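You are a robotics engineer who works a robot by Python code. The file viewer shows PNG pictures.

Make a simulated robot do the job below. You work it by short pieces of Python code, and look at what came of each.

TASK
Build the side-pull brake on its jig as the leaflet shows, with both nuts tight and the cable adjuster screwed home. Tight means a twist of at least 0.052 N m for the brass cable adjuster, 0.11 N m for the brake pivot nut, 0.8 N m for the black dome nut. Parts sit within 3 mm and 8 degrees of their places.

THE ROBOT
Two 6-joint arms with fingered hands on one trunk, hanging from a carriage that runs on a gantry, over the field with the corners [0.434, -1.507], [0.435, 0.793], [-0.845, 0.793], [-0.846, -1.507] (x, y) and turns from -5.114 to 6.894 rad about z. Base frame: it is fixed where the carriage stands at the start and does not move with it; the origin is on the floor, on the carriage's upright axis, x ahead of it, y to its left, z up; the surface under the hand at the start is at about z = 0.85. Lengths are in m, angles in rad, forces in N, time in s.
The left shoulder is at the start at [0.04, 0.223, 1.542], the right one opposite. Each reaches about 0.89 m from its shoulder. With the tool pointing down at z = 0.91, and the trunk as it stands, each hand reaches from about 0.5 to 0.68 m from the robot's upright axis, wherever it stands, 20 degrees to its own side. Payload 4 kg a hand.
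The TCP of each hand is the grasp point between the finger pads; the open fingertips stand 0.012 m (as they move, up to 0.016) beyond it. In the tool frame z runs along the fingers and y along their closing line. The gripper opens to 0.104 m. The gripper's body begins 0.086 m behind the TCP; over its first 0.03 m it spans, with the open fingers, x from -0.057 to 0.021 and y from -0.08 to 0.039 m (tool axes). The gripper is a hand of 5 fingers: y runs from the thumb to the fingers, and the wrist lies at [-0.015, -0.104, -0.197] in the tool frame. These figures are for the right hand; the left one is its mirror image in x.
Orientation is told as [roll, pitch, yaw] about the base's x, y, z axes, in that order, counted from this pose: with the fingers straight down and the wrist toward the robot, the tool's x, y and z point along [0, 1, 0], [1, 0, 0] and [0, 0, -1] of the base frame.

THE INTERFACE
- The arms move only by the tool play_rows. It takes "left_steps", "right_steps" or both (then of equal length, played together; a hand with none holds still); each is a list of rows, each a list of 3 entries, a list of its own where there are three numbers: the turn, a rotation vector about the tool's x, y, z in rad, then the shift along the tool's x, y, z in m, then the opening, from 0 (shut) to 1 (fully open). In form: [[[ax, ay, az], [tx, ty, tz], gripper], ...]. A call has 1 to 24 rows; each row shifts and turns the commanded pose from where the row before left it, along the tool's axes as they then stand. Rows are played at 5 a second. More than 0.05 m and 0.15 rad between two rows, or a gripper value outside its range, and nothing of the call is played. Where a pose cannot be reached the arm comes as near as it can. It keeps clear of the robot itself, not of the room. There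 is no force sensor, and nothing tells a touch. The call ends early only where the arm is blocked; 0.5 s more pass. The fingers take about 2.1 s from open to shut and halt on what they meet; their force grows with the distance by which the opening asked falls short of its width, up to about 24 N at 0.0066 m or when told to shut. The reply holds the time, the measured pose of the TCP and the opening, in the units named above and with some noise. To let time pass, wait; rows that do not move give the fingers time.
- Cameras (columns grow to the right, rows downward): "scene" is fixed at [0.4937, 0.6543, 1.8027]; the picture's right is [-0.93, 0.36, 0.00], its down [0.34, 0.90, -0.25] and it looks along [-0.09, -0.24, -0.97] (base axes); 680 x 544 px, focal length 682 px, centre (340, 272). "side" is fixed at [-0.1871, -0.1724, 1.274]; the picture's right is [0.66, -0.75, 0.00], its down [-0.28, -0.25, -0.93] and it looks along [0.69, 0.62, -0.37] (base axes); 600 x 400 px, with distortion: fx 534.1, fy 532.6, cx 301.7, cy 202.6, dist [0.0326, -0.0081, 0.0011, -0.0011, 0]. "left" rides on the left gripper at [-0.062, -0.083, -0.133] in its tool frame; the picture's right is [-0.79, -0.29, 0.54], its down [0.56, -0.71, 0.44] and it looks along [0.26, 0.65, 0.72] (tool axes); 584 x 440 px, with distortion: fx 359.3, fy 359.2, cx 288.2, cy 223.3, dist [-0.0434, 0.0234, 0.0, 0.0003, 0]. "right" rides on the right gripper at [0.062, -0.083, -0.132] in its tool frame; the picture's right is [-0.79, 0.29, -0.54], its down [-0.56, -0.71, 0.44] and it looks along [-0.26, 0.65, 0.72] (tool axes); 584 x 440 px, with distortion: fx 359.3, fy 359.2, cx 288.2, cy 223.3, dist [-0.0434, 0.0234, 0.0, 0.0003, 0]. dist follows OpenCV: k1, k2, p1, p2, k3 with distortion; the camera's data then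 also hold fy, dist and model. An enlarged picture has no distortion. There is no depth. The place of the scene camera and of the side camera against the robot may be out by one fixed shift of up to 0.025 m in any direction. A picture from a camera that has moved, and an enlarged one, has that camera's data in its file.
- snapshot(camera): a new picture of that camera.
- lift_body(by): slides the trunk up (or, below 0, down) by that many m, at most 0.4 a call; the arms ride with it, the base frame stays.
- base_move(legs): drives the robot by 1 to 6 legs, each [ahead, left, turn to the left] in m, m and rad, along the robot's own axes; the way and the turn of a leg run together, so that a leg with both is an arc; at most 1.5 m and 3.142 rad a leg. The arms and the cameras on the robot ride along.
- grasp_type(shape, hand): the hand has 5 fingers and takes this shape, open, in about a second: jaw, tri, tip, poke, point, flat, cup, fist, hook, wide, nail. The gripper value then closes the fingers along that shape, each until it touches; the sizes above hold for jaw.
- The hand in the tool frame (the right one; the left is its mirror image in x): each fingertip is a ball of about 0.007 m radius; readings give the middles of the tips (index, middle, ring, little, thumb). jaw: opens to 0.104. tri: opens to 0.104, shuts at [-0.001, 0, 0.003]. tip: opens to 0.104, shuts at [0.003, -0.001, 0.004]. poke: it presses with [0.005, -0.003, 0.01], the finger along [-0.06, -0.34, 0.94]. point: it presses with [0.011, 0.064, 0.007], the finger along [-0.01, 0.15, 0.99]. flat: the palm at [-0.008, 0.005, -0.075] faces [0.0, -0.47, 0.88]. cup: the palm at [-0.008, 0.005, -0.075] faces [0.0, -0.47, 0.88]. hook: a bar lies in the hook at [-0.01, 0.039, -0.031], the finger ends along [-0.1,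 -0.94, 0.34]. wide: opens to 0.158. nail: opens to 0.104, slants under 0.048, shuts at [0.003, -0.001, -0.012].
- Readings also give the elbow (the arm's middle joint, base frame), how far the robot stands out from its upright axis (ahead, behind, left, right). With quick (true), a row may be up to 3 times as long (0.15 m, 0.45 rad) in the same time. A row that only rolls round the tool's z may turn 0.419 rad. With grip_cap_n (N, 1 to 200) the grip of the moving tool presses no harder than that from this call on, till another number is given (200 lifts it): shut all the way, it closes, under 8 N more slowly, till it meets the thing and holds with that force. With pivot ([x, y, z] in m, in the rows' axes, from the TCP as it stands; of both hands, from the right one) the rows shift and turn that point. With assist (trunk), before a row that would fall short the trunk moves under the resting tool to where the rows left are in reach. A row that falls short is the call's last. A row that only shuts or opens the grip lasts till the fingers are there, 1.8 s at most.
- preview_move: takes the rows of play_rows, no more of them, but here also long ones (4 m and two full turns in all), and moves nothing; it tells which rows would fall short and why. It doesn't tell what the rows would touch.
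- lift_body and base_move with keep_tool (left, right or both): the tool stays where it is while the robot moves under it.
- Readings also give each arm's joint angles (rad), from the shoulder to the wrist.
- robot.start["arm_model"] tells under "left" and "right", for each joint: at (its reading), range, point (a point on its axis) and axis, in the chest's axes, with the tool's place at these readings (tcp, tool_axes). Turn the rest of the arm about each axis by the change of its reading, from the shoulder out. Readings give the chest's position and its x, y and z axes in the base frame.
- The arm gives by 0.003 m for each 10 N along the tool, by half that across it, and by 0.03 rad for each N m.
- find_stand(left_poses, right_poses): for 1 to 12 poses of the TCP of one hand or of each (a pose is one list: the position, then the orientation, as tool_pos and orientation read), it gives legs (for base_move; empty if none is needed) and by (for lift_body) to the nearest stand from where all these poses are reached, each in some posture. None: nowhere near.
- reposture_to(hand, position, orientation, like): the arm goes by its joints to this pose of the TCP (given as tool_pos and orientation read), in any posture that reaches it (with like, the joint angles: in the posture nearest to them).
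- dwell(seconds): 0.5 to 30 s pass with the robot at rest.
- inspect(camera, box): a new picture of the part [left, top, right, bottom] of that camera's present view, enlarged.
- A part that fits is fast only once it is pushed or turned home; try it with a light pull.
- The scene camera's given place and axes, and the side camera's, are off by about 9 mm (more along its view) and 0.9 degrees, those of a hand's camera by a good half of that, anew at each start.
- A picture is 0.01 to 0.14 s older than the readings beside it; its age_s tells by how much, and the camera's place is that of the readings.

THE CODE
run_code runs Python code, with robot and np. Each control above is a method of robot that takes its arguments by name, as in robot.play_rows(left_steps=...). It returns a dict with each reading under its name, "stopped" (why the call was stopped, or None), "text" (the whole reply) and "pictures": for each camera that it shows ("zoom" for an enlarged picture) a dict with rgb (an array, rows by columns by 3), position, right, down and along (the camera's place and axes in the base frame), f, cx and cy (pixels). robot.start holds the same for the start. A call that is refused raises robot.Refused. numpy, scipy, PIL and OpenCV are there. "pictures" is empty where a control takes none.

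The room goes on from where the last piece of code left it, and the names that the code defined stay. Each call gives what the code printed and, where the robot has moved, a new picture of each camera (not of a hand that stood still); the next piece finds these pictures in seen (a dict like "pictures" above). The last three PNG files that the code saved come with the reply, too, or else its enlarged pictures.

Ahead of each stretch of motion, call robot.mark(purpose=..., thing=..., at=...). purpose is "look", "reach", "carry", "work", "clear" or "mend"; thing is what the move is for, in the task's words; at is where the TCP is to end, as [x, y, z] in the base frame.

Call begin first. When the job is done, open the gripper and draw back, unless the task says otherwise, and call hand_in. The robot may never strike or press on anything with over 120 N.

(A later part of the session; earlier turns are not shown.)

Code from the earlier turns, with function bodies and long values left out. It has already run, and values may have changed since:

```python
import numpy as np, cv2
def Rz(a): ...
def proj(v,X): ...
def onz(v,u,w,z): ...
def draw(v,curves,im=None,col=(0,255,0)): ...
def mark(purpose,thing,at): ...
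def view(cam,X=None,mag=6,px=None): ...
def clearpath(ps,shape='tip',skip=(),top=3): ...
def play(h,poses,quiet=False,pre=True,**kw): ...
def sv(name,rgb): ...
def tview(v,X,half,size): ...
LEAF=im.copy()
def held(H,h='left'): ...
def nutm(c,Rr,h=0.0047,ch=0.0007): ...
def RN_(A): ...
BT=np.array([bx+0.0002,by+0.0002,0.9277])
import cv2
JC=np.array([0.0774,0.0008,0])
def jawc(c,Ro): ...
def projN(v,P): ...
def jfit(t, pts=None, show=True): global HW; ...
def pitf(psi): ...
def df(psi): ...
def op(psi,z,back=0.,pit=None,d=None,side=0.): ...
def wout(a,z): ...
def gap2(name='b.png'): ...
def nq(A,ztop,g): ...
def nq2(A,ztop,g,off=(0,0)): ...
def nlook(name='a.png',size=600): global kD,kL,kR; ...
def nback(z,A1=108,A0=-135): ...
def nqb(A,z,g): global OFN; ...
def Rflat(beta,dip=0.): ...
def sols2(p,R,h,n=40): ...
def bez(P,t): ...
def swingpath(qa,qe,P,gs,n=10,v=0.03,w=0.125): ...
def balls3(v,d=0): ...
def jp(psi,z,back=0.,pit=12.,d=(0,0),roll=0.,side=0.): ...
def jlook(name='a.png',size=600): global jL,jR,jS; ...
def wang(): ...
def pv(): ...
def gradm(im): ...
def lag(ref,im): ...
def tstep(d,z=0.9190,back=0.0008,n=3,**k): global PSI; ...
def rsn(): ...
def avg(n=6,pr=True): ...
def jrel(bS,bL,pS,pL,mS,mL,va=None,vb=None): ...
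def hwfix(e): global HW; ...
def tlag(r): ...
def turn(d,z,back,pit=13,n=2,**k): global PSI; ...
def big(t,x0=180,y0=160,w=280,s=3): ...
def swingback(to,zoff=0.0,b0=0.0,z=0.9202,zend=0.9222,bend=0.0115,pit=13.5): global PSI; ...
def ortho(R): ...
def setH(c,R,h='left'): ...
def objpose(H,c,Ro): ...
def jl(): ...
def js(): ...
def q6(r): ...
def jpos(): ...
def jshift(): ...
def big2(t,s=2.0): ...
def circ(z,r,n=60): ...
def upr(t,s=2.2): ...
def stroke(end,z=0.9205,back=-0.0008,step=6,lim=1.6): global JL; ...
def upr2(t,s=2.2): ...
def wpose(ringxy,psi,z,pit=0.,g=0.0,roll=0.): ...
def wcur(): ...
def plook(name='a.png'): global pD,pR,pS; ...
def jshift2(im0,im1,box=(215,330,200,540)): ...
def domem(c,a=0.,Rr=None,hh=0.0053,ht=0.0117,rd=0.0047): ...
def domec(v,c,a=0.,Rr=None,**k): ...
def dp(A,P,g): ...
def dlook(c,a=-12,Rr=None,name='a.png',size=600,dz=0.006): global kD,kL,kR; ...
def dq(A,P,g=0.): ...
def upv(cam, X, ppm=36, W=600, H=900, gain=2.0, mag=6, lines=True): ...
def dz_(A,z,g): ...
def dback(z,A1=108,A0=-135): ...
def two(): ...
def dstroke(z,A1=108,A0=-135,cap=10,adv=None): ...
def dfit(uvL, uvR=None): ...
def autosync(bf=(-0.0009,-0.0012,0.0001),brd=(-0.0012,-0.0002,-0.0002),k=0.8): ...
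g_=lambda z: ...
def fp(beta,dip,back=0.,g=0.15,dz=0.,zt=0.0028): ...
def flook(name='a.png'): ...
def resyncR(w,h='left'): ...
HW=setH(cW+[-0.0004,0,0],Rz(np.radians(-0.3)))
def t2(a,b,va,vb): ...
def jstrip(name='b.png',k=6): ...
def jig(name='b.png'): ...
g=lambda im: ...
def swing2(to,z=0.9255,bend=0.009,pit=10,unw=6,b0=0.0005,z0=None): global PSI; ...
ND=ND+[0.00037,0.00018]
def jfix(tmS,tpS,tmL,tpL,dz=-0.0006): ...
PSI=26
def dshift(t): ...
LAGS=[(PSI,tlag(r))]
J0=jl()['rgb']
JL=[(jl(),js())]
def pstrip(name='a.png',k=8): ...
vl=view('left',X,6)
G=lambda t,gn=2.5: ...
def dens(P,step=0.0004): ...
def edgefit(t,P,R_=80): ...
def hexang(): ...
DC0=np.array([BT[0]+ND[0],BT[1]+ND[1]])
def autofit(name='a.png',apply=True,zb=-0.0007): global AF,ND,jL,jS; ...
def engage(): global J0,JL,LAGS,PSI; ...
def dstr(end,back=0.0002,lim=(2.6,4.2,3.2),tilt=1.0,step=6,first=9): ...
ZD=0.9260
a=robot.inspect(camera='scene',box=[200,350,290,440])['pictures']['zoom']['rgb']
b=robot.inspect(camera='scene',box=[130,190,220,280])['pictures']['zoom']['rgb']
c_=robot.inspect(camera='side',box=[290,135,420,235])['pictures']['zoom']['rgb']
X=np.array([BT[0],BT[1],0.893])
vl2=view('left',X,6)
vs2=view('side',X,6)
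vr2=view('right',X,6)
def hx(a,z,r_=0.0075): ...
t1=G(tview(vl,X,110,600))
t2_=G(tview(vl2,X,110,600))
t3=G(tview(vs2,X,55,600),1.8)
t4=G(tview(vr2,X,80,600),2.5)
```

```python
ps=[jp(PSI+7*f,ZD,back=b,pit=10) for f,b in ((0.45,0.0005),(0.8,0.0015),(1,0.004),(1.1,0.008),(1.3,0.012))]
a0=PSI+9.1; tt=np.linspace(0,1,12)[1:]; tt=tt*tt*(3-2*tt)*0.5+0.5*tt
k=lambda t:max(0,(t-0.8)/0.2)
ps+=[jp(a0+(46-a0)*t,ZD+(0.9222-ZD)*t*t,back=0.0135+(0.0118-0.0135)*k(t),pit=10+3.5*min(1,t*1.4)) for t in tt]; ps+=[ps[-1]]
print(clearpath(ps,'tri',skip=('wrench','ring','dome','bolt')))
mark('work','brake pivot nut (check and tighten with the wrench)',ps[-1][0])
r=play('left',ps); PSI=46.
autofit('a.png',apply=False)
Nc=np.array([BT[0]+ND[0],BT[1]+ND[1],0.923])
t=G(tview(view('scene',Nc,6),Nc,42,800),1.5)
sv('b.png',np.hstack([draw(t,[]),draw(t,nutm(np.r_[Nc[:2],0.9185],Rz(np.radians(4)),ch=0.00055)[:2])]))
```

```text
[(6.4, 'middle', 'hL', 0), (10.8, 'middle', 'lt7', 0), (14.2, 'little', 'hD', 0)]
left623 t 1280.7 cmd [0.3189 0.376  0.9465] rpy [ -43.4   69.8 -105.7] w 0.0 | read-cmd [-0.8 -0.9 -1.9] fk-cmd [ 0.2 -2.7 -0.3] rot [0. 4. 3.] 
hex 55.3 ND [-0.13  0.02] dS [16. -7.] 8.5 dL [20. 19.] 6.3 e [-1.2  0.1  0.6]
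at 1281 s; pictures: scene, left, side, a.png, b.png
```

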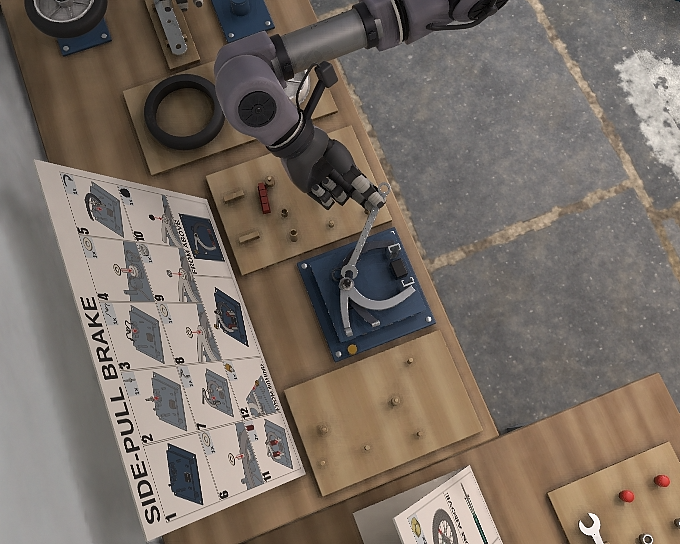

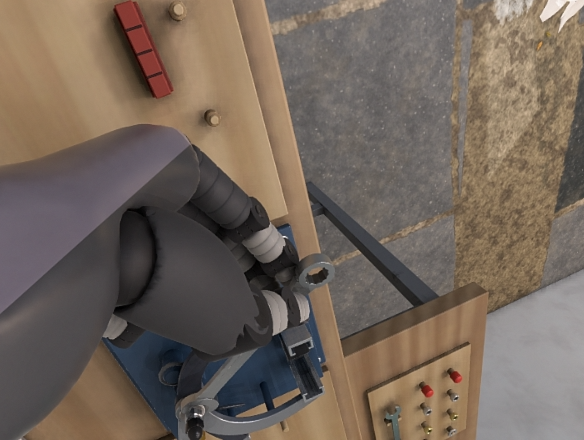

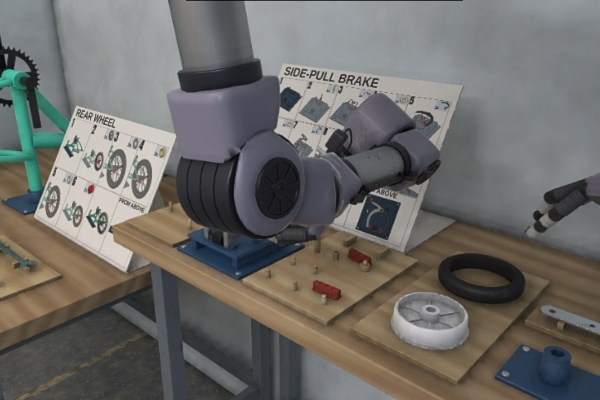

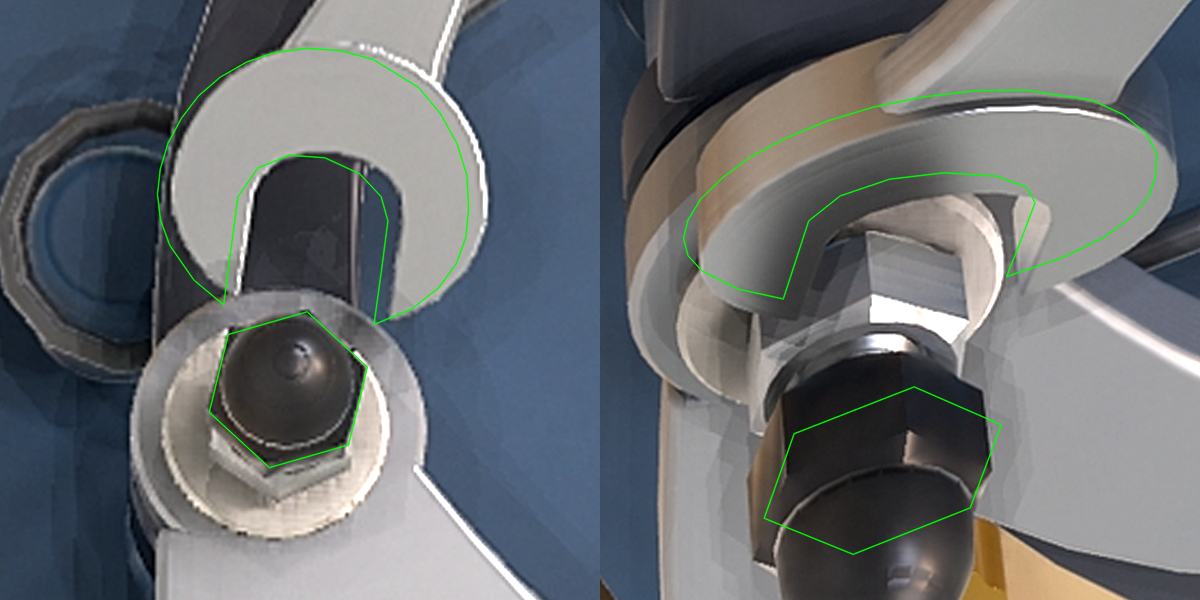

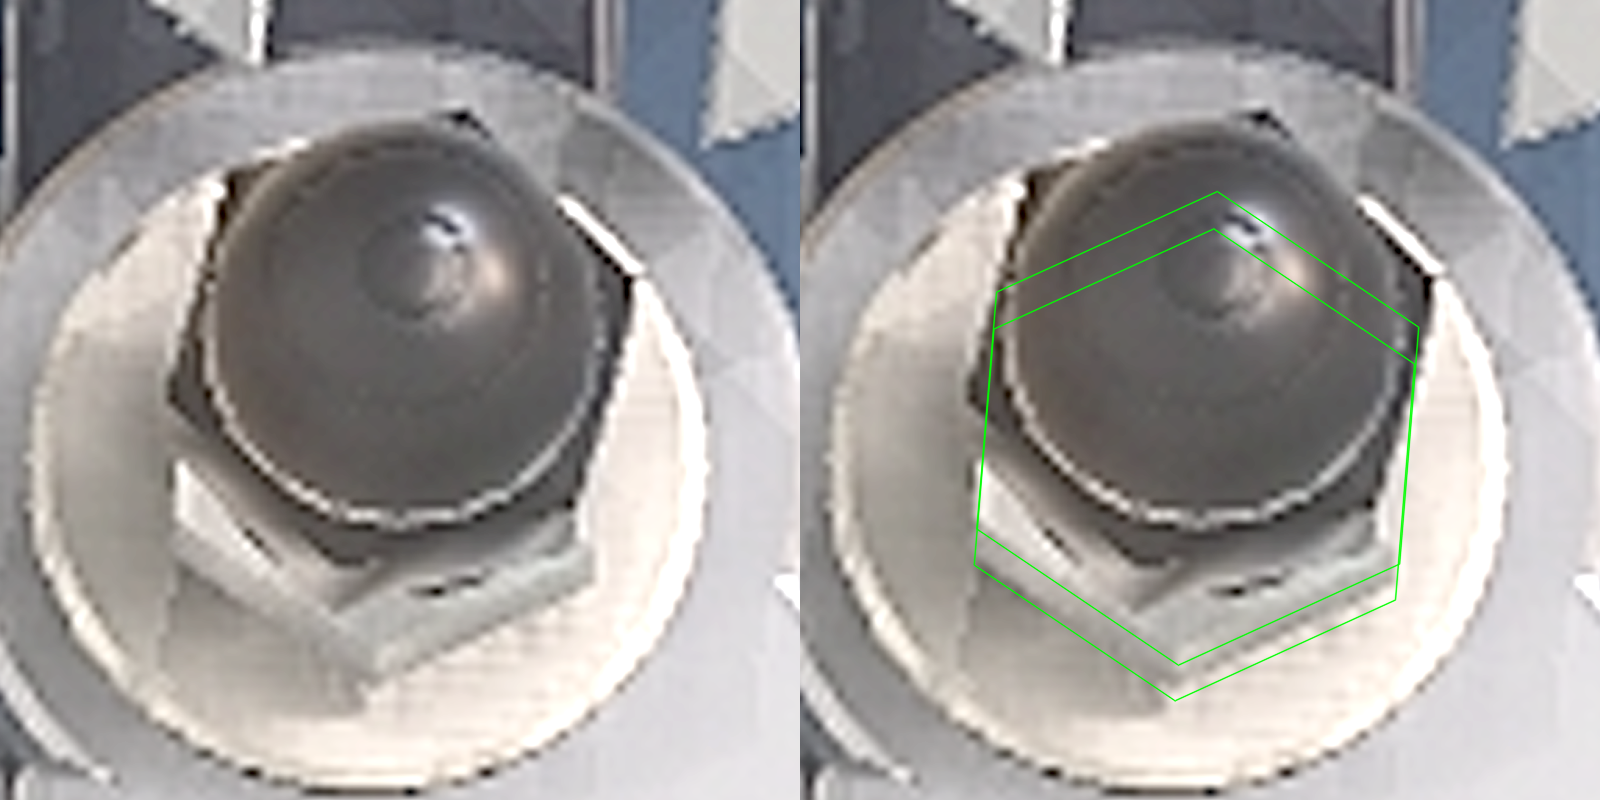

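```python
Nc=np.array([BT[0]+ND[0],BT[1]+ND[1],0.9225])
vq=view('left',Nc,10); t=tview(vq,Nc,150,900)
circ=lambda r_,z:np.array([[Nc[0]+r_*np.cos(a),Nc[1]+r_*np.sin(a),z] for a in np.linspace(0,6.29,50)])
cur=nutm(np.r_[Nc[:2],0.9185],Rz(np.radians(4)),ch=0.00055)[:2]+[circ(0.003,0.9208),circ(0.003,0.9228)]
sv('a.png',np.hstack([draw(G(t,1.6),[]),draw(G(t,1.6),cur)]))
```

```text
at 1281 s; pictures: a.png
```

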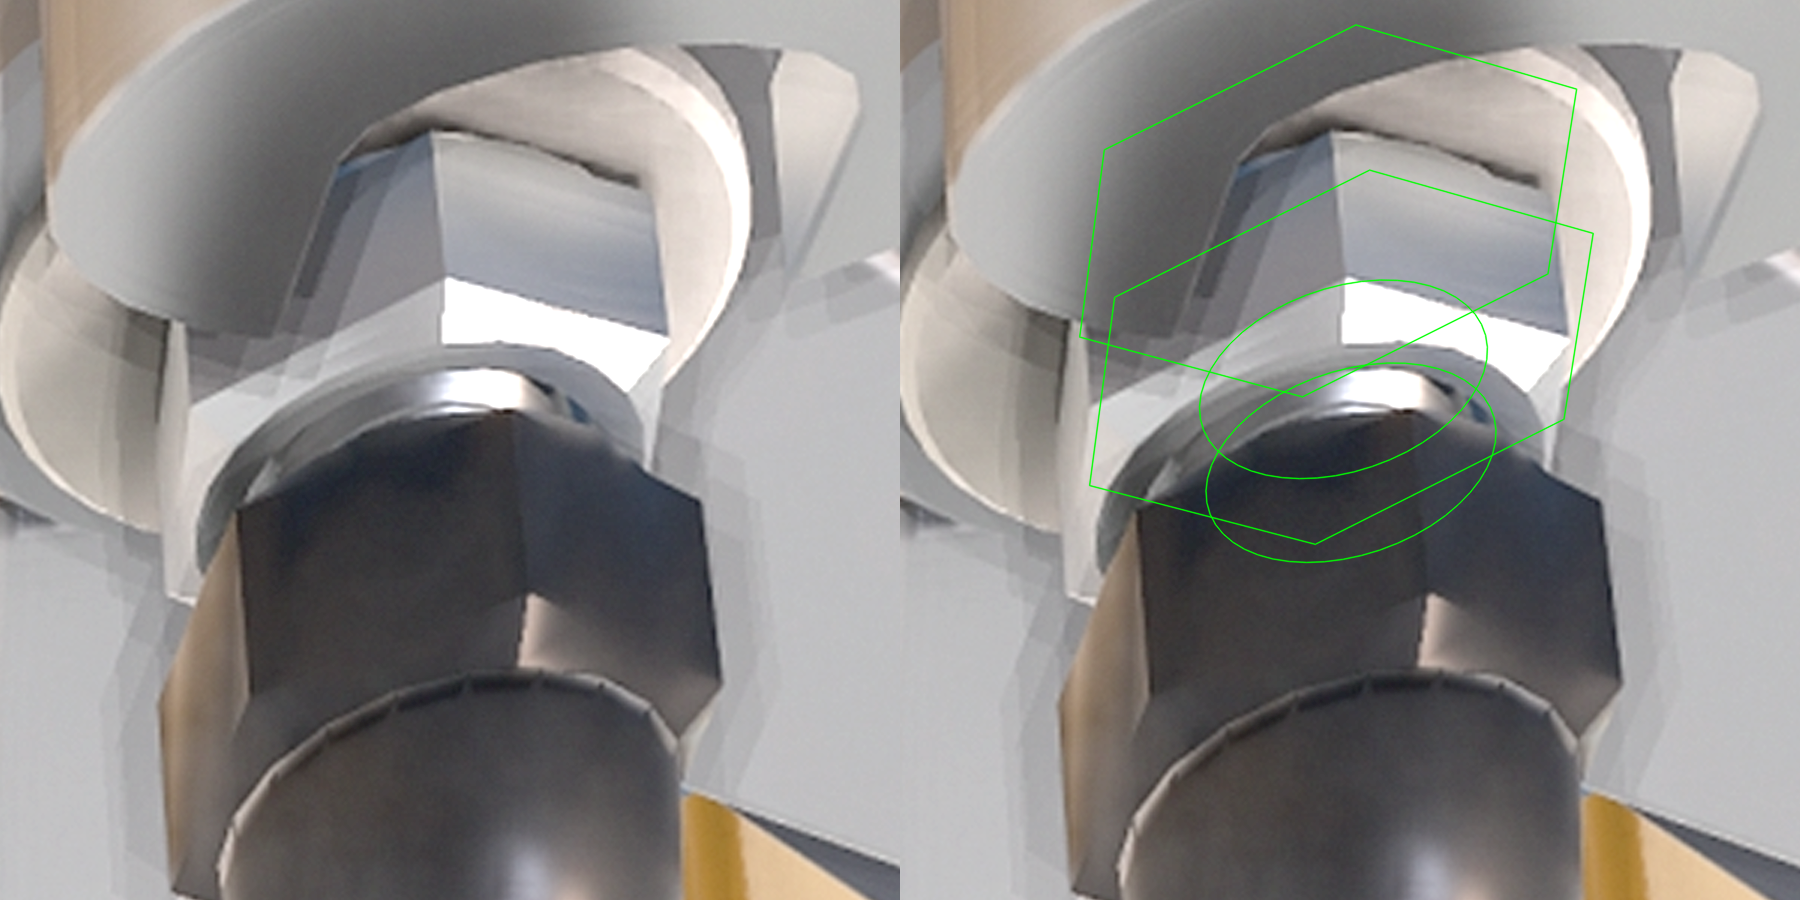

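```python
K=np.r_[Nc[:2],0.9185+0.0018]+0.00577*np.array([np.cos(np.radians(244)),np.sin(np.radians(244)),0])
um=np.array(proj(t,K)); print(um); sh=(np.array([445,278])-um)
sc_=np.linalg.norm(np.array(proj(jL,K+[0,0,0.001]))-proj(jL,K))/np.linalg.norm(np.array(proj(t,K+[0,0,0.001]))-um); shL=sh*sc_; print(shL)
c,Ro=held(HW); J=c+Ro@[0.079,0.001,0.00225]
uS=np.array(proj(jS,J))+[16,-7]; uL=np.array(proj(jL,J))+[20,19]-shL
z=t2(uS,uL,jS,jL)[2]; e=np.array(onz(jS,*uS,z))-J; print(e*1e3)
print(t2(np.array(proj(jS,K)),np.array(proj(jL,K))+shL,jS,jL)-K)
```

```text
[469.1538 169.6529]
[-10.4509  46.8799]
[-1.3161 -0.2235 -0.669 ]
[0.0005 0.0004 0.0021]
at 1281 s; pictures: none, as the robot has not moved
```

```python
hwfix(e)
ps=[jp(45.5,0.9215,back=0.0105,pit=13.5)]+[jp(45,z,back=b,pit=13.5) for b,z in ((0.009,0.9213),(0.0075,0.9212),(0.006,0.921),(0.004,0.9208),(0.002,0.9205),(0.0002,0.9203),(0.0002,0.9203))]
r=play('left',ps,True); PSI=45.; LAGS=[(PSI,tlag(r))]; J0=jl()['rgb']; JL=[(jl(),js())]; print(LAGS,dshift(JL[-1][1]))
NUT={'z':0.9185,'a':4}; jlook('a.png')
```

```text
[(45.0, array([-0.2, -0.3, -1.1, -2.3]))] [-0.27  0.29  0.91]
at 1282 s; pictures: scene, left, side, a.png
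```

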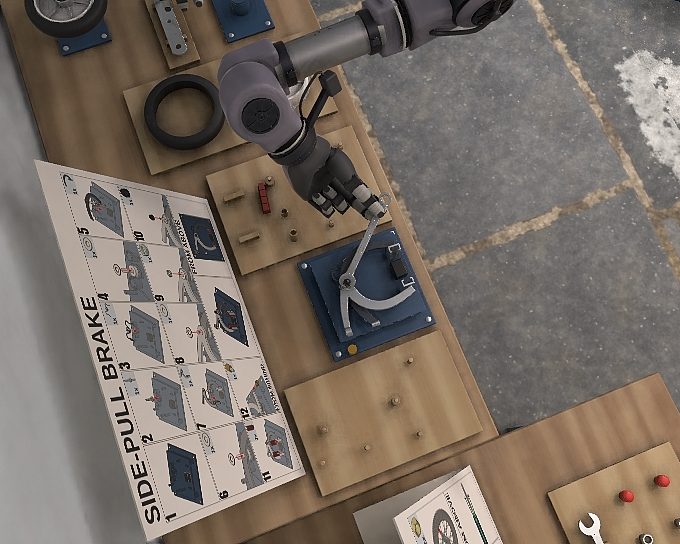

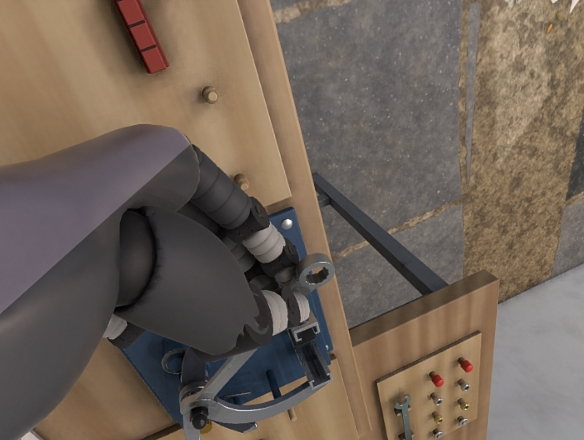

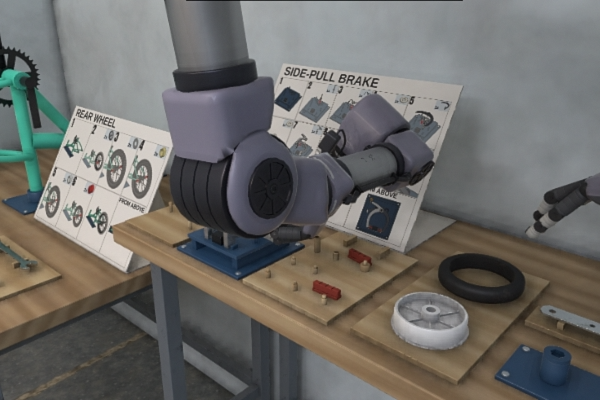

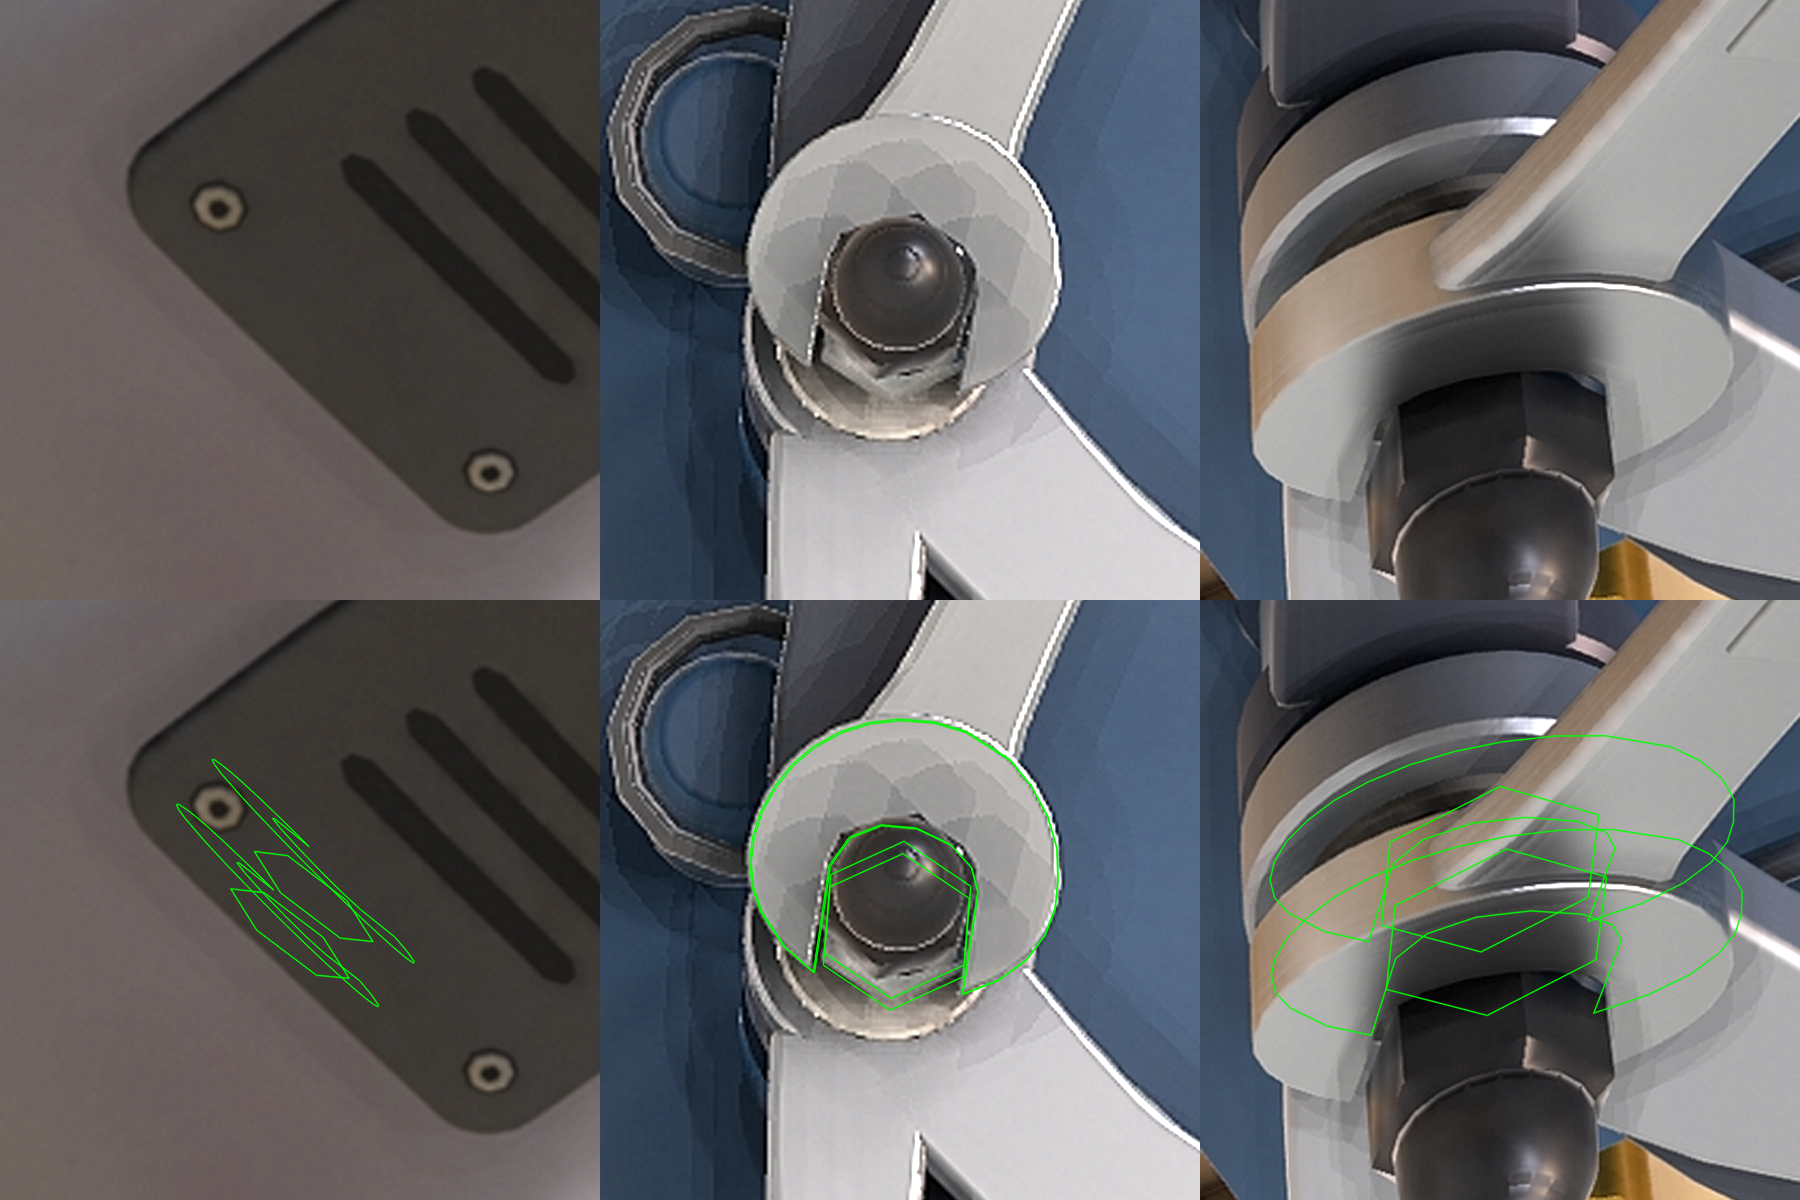

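```python
for d in (4,2,2,2,2,2,3,3):
    L=turn(d,0.9203,0.0002,pit=13.5); s=jshift(); JL.append((jl(),js())); m=dshift(JL[-1][1]); print('   ',s,'dome',m)
    if L[0]>1.6 or s[0]>2.3 or L[1]>3.2: print('stop'); break
jlook('a.png'); pstrip('b.png',8)
```

```text
psi 41.0 lag fk,read | in, z [ 0.1  1.4 -0.3 -1.5]
    (1.05, -0.12, 0.9) dome [-0.25  0.33  0.9 ]
psi 39.0 lag fk,read | in, z [-0.2 -0.2 -0.2 -1.3]
    (0.43, -0.51, 0.9) dome [-0.27  0.29  0.9 ]
psi 37.0 lag fk,read | in, z [-0.5  0.5 -0.  -1.1]
    (0.08, -0.12, 0.87) dome [-0.21  0.31  0.91]
psi 35.0 lag fk,read | in, z [ 0.3  0.3 -0.1 -1.5]
    (0.43, -0.23, 0.88) dome [-0.21  0.31  0.92]
psi 33.0 lag fk,read | in, z [ 0.   0.7  0.  -0.8]
    (0.31, -0.78, 0.89) dome [-0.17  0.29  0.92]
psi 31.0 lag fk,read | in, z [-1.1 -0.8  0.5 -0.9]
    (-0.43, -0.27, 0.86) dome [-0.2   0.35  0.93]
psi 28.0 lag fk,read | in, z [-0.3 -0.2 -0.  -1.4]
    (0.35, -0.27, 0.84) dome [-0.2   0.35  0.92]
psi 25.0 lag fk,read | in, z [ 0.8  1.  -0.4 -1.7]
    (1.05, -0.35, 0.83) dome [-0.2   0.35  0.91]
at 1289 s; pictures: scene, left, side, a.png, b.png
```

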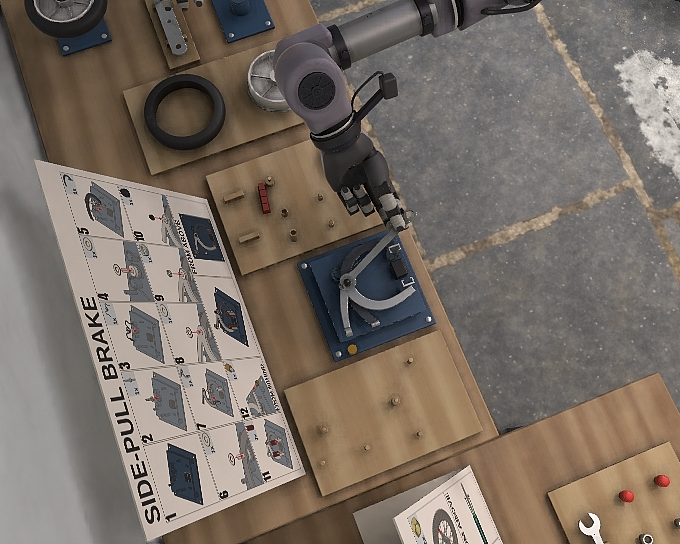

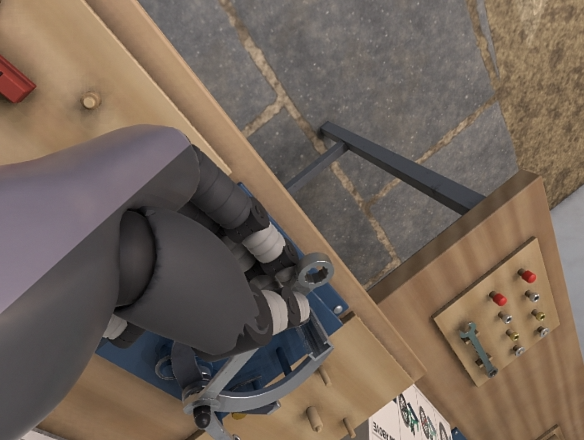

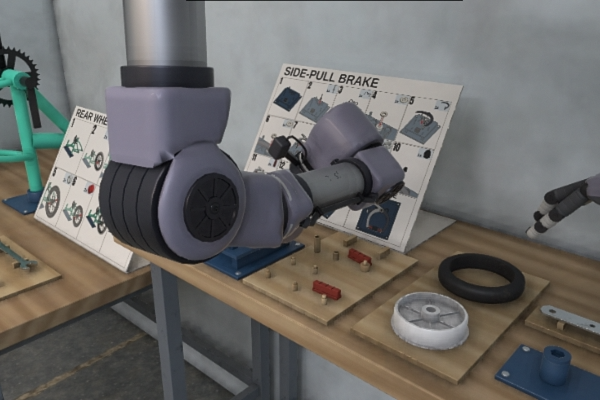

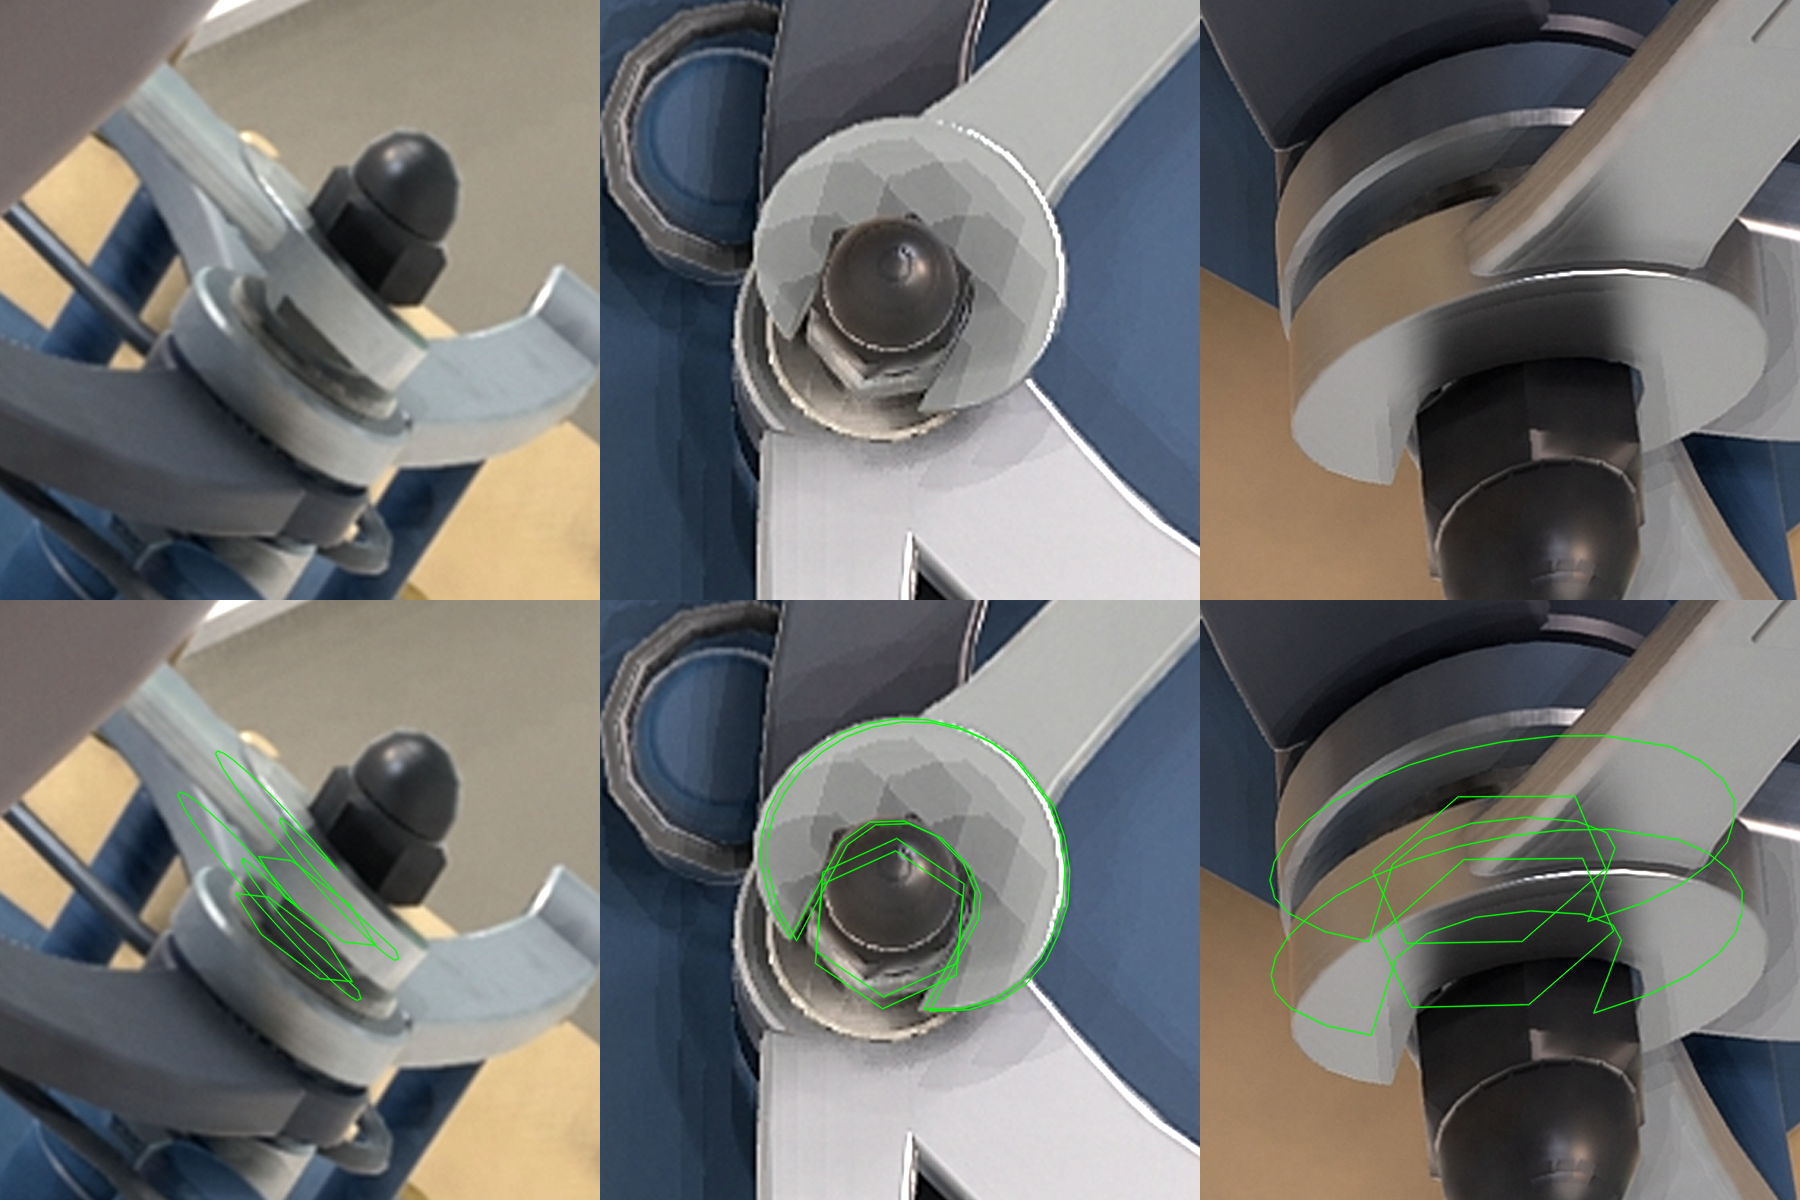

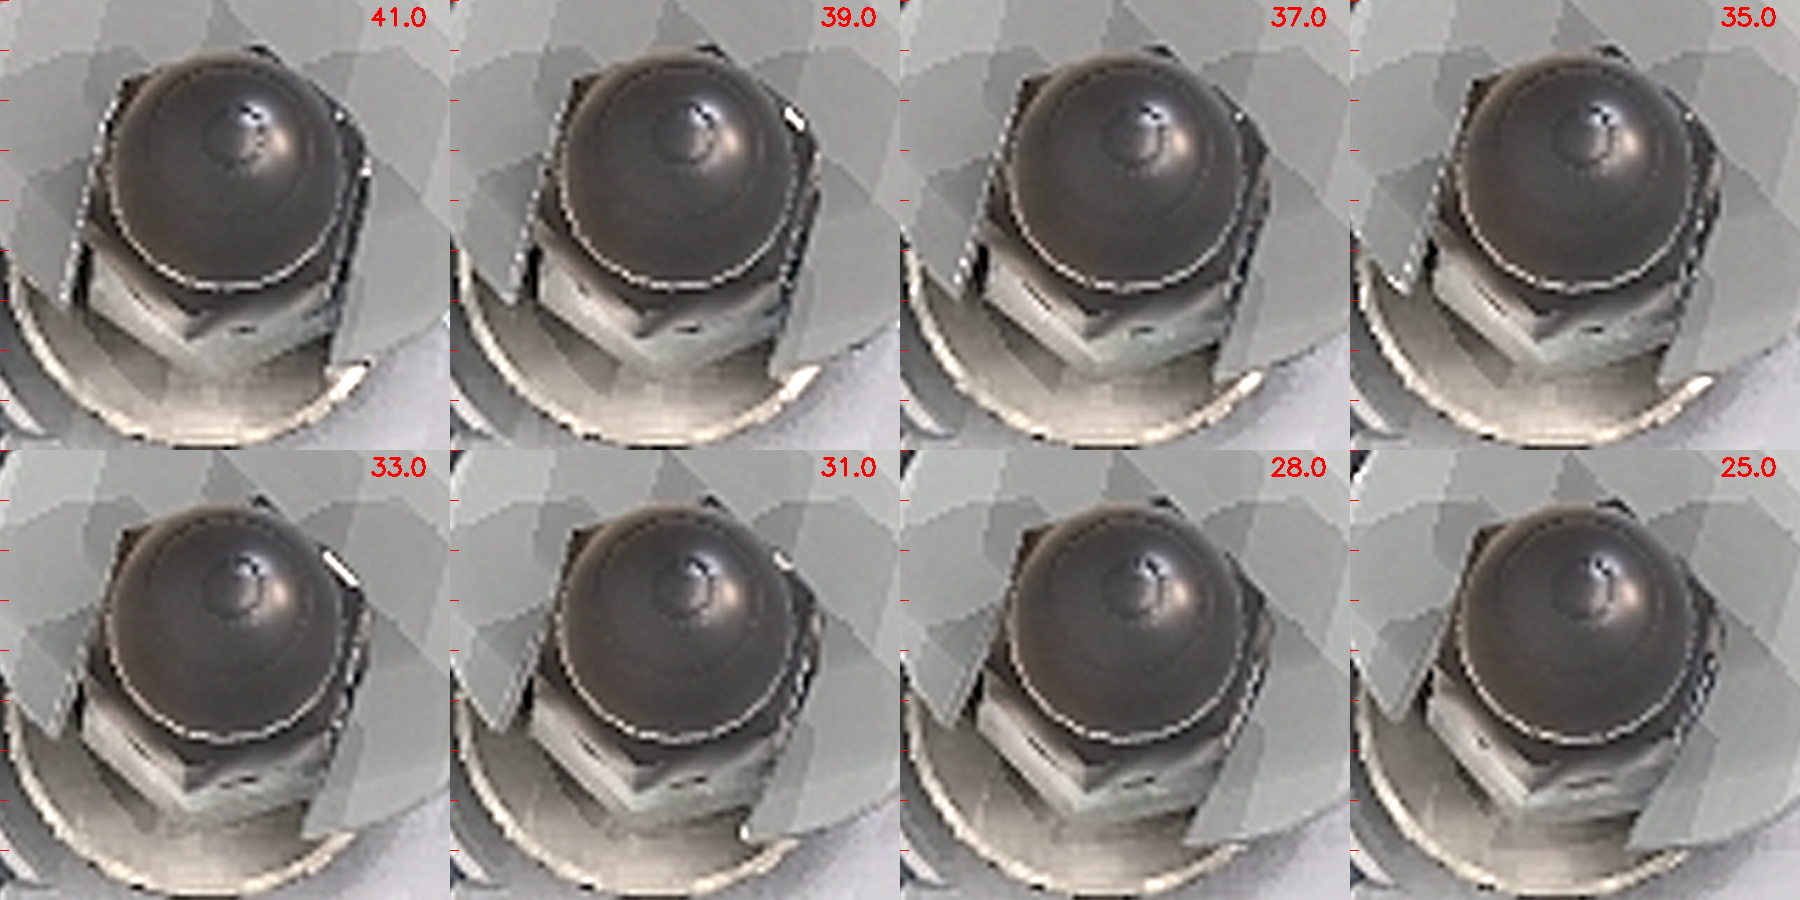

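```python
def pstr(end,z=0.9197,back=0.0002,lim=(2.5,3.8,3.2),tilt=1.0,step=5,first=5,pit=13.5):
    k=0
    while PSI-end>0.5:
        d=min(first if k==0 else step,PSI-end); k+=1
        L=turn(d,z,back,pit=pit); s=jshift(); JL.append((jl(),js())); m=dshift(JL[-1][1]); print('   ',s,'dome',m)
        if L[0]>lim[0] or L[1]>lim[1] or s[0]>lim[2] or np.hypot(*m[:2])>tilt: print('stop'); return False
    return True
ok=pstr(-27)
jlook('a.png'); pstrip('b.png',12)
```

```text
psi 20.0 lag fk,read | in, z [ 0.9  1.9 -0.4 -1.7]
    (0.66, 0.27, 0.8) dome [-0.17  0.43  0.91]
psi 15.0 lag fk,read | in, z [ 0.7  1.  -0.4 -1.5]
    (0.74, 0.31, 0.79) dome [-0.04  0.52  0.92]
psi 10.0 lag fk,read | in, z [-1.1 -0.6  0.1 -0.7]
    (-0.2, -0.23, 0.66) dome [-0.04  0.52  0.92]
psi 5.0 lag fk,read | in, z [-1.4 -0.5 -0.4 -1. ]
    (0.0, -0.59, 0.61) dome [-0.04  0.52  0.92]
psi 0.0 lag fk,read | in, z [-0.5 -1.  -0.6 -1.5]
    (0.35, 0.23, 0.55) dome [-0.04  0.52  0.92]
psi -5.0 lag fk,read | in, z [-1.3  0.2 -0.9 -1.4]
    (0.2, -0.35, 0.53) dome [-0.06  0.48  0.92]
psi -10.0 lag fk,read | in, z [-0.8  0.  -1.2 -1.7]
    (0.39, -0.04, 0.48) dome [-0.06  0.48  0.93]
psi -15.0 lag fk,read | in, z [-1.7 -0.5 -1.  -1.7]
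    (-0.62, 0.47, 0.46) dome [-0.04  0.52  0.92]
psi -20.0 lag fk,read | in, z [-1.7 -0.1 -1.1 -1.5]
    (0.27, 0.31, 0.43) dome [-0.04  0.52  0.9 ]
psi -25.0 lag fk,read | in, z [-1.7 -0.3 -1.  -1.5]
    (0.0, 0.39, 0.43) dome [0.02 0.54 0.88]
psi -27.0 lag fk,read | in, z [-1.4 -0.8 -2.  -2.6]
    (-0.78, 1.45, 0.4) dome [0.03 0.58 0.87]
at 1298 s; pictures: scene, left, side, a.png, b.png
```

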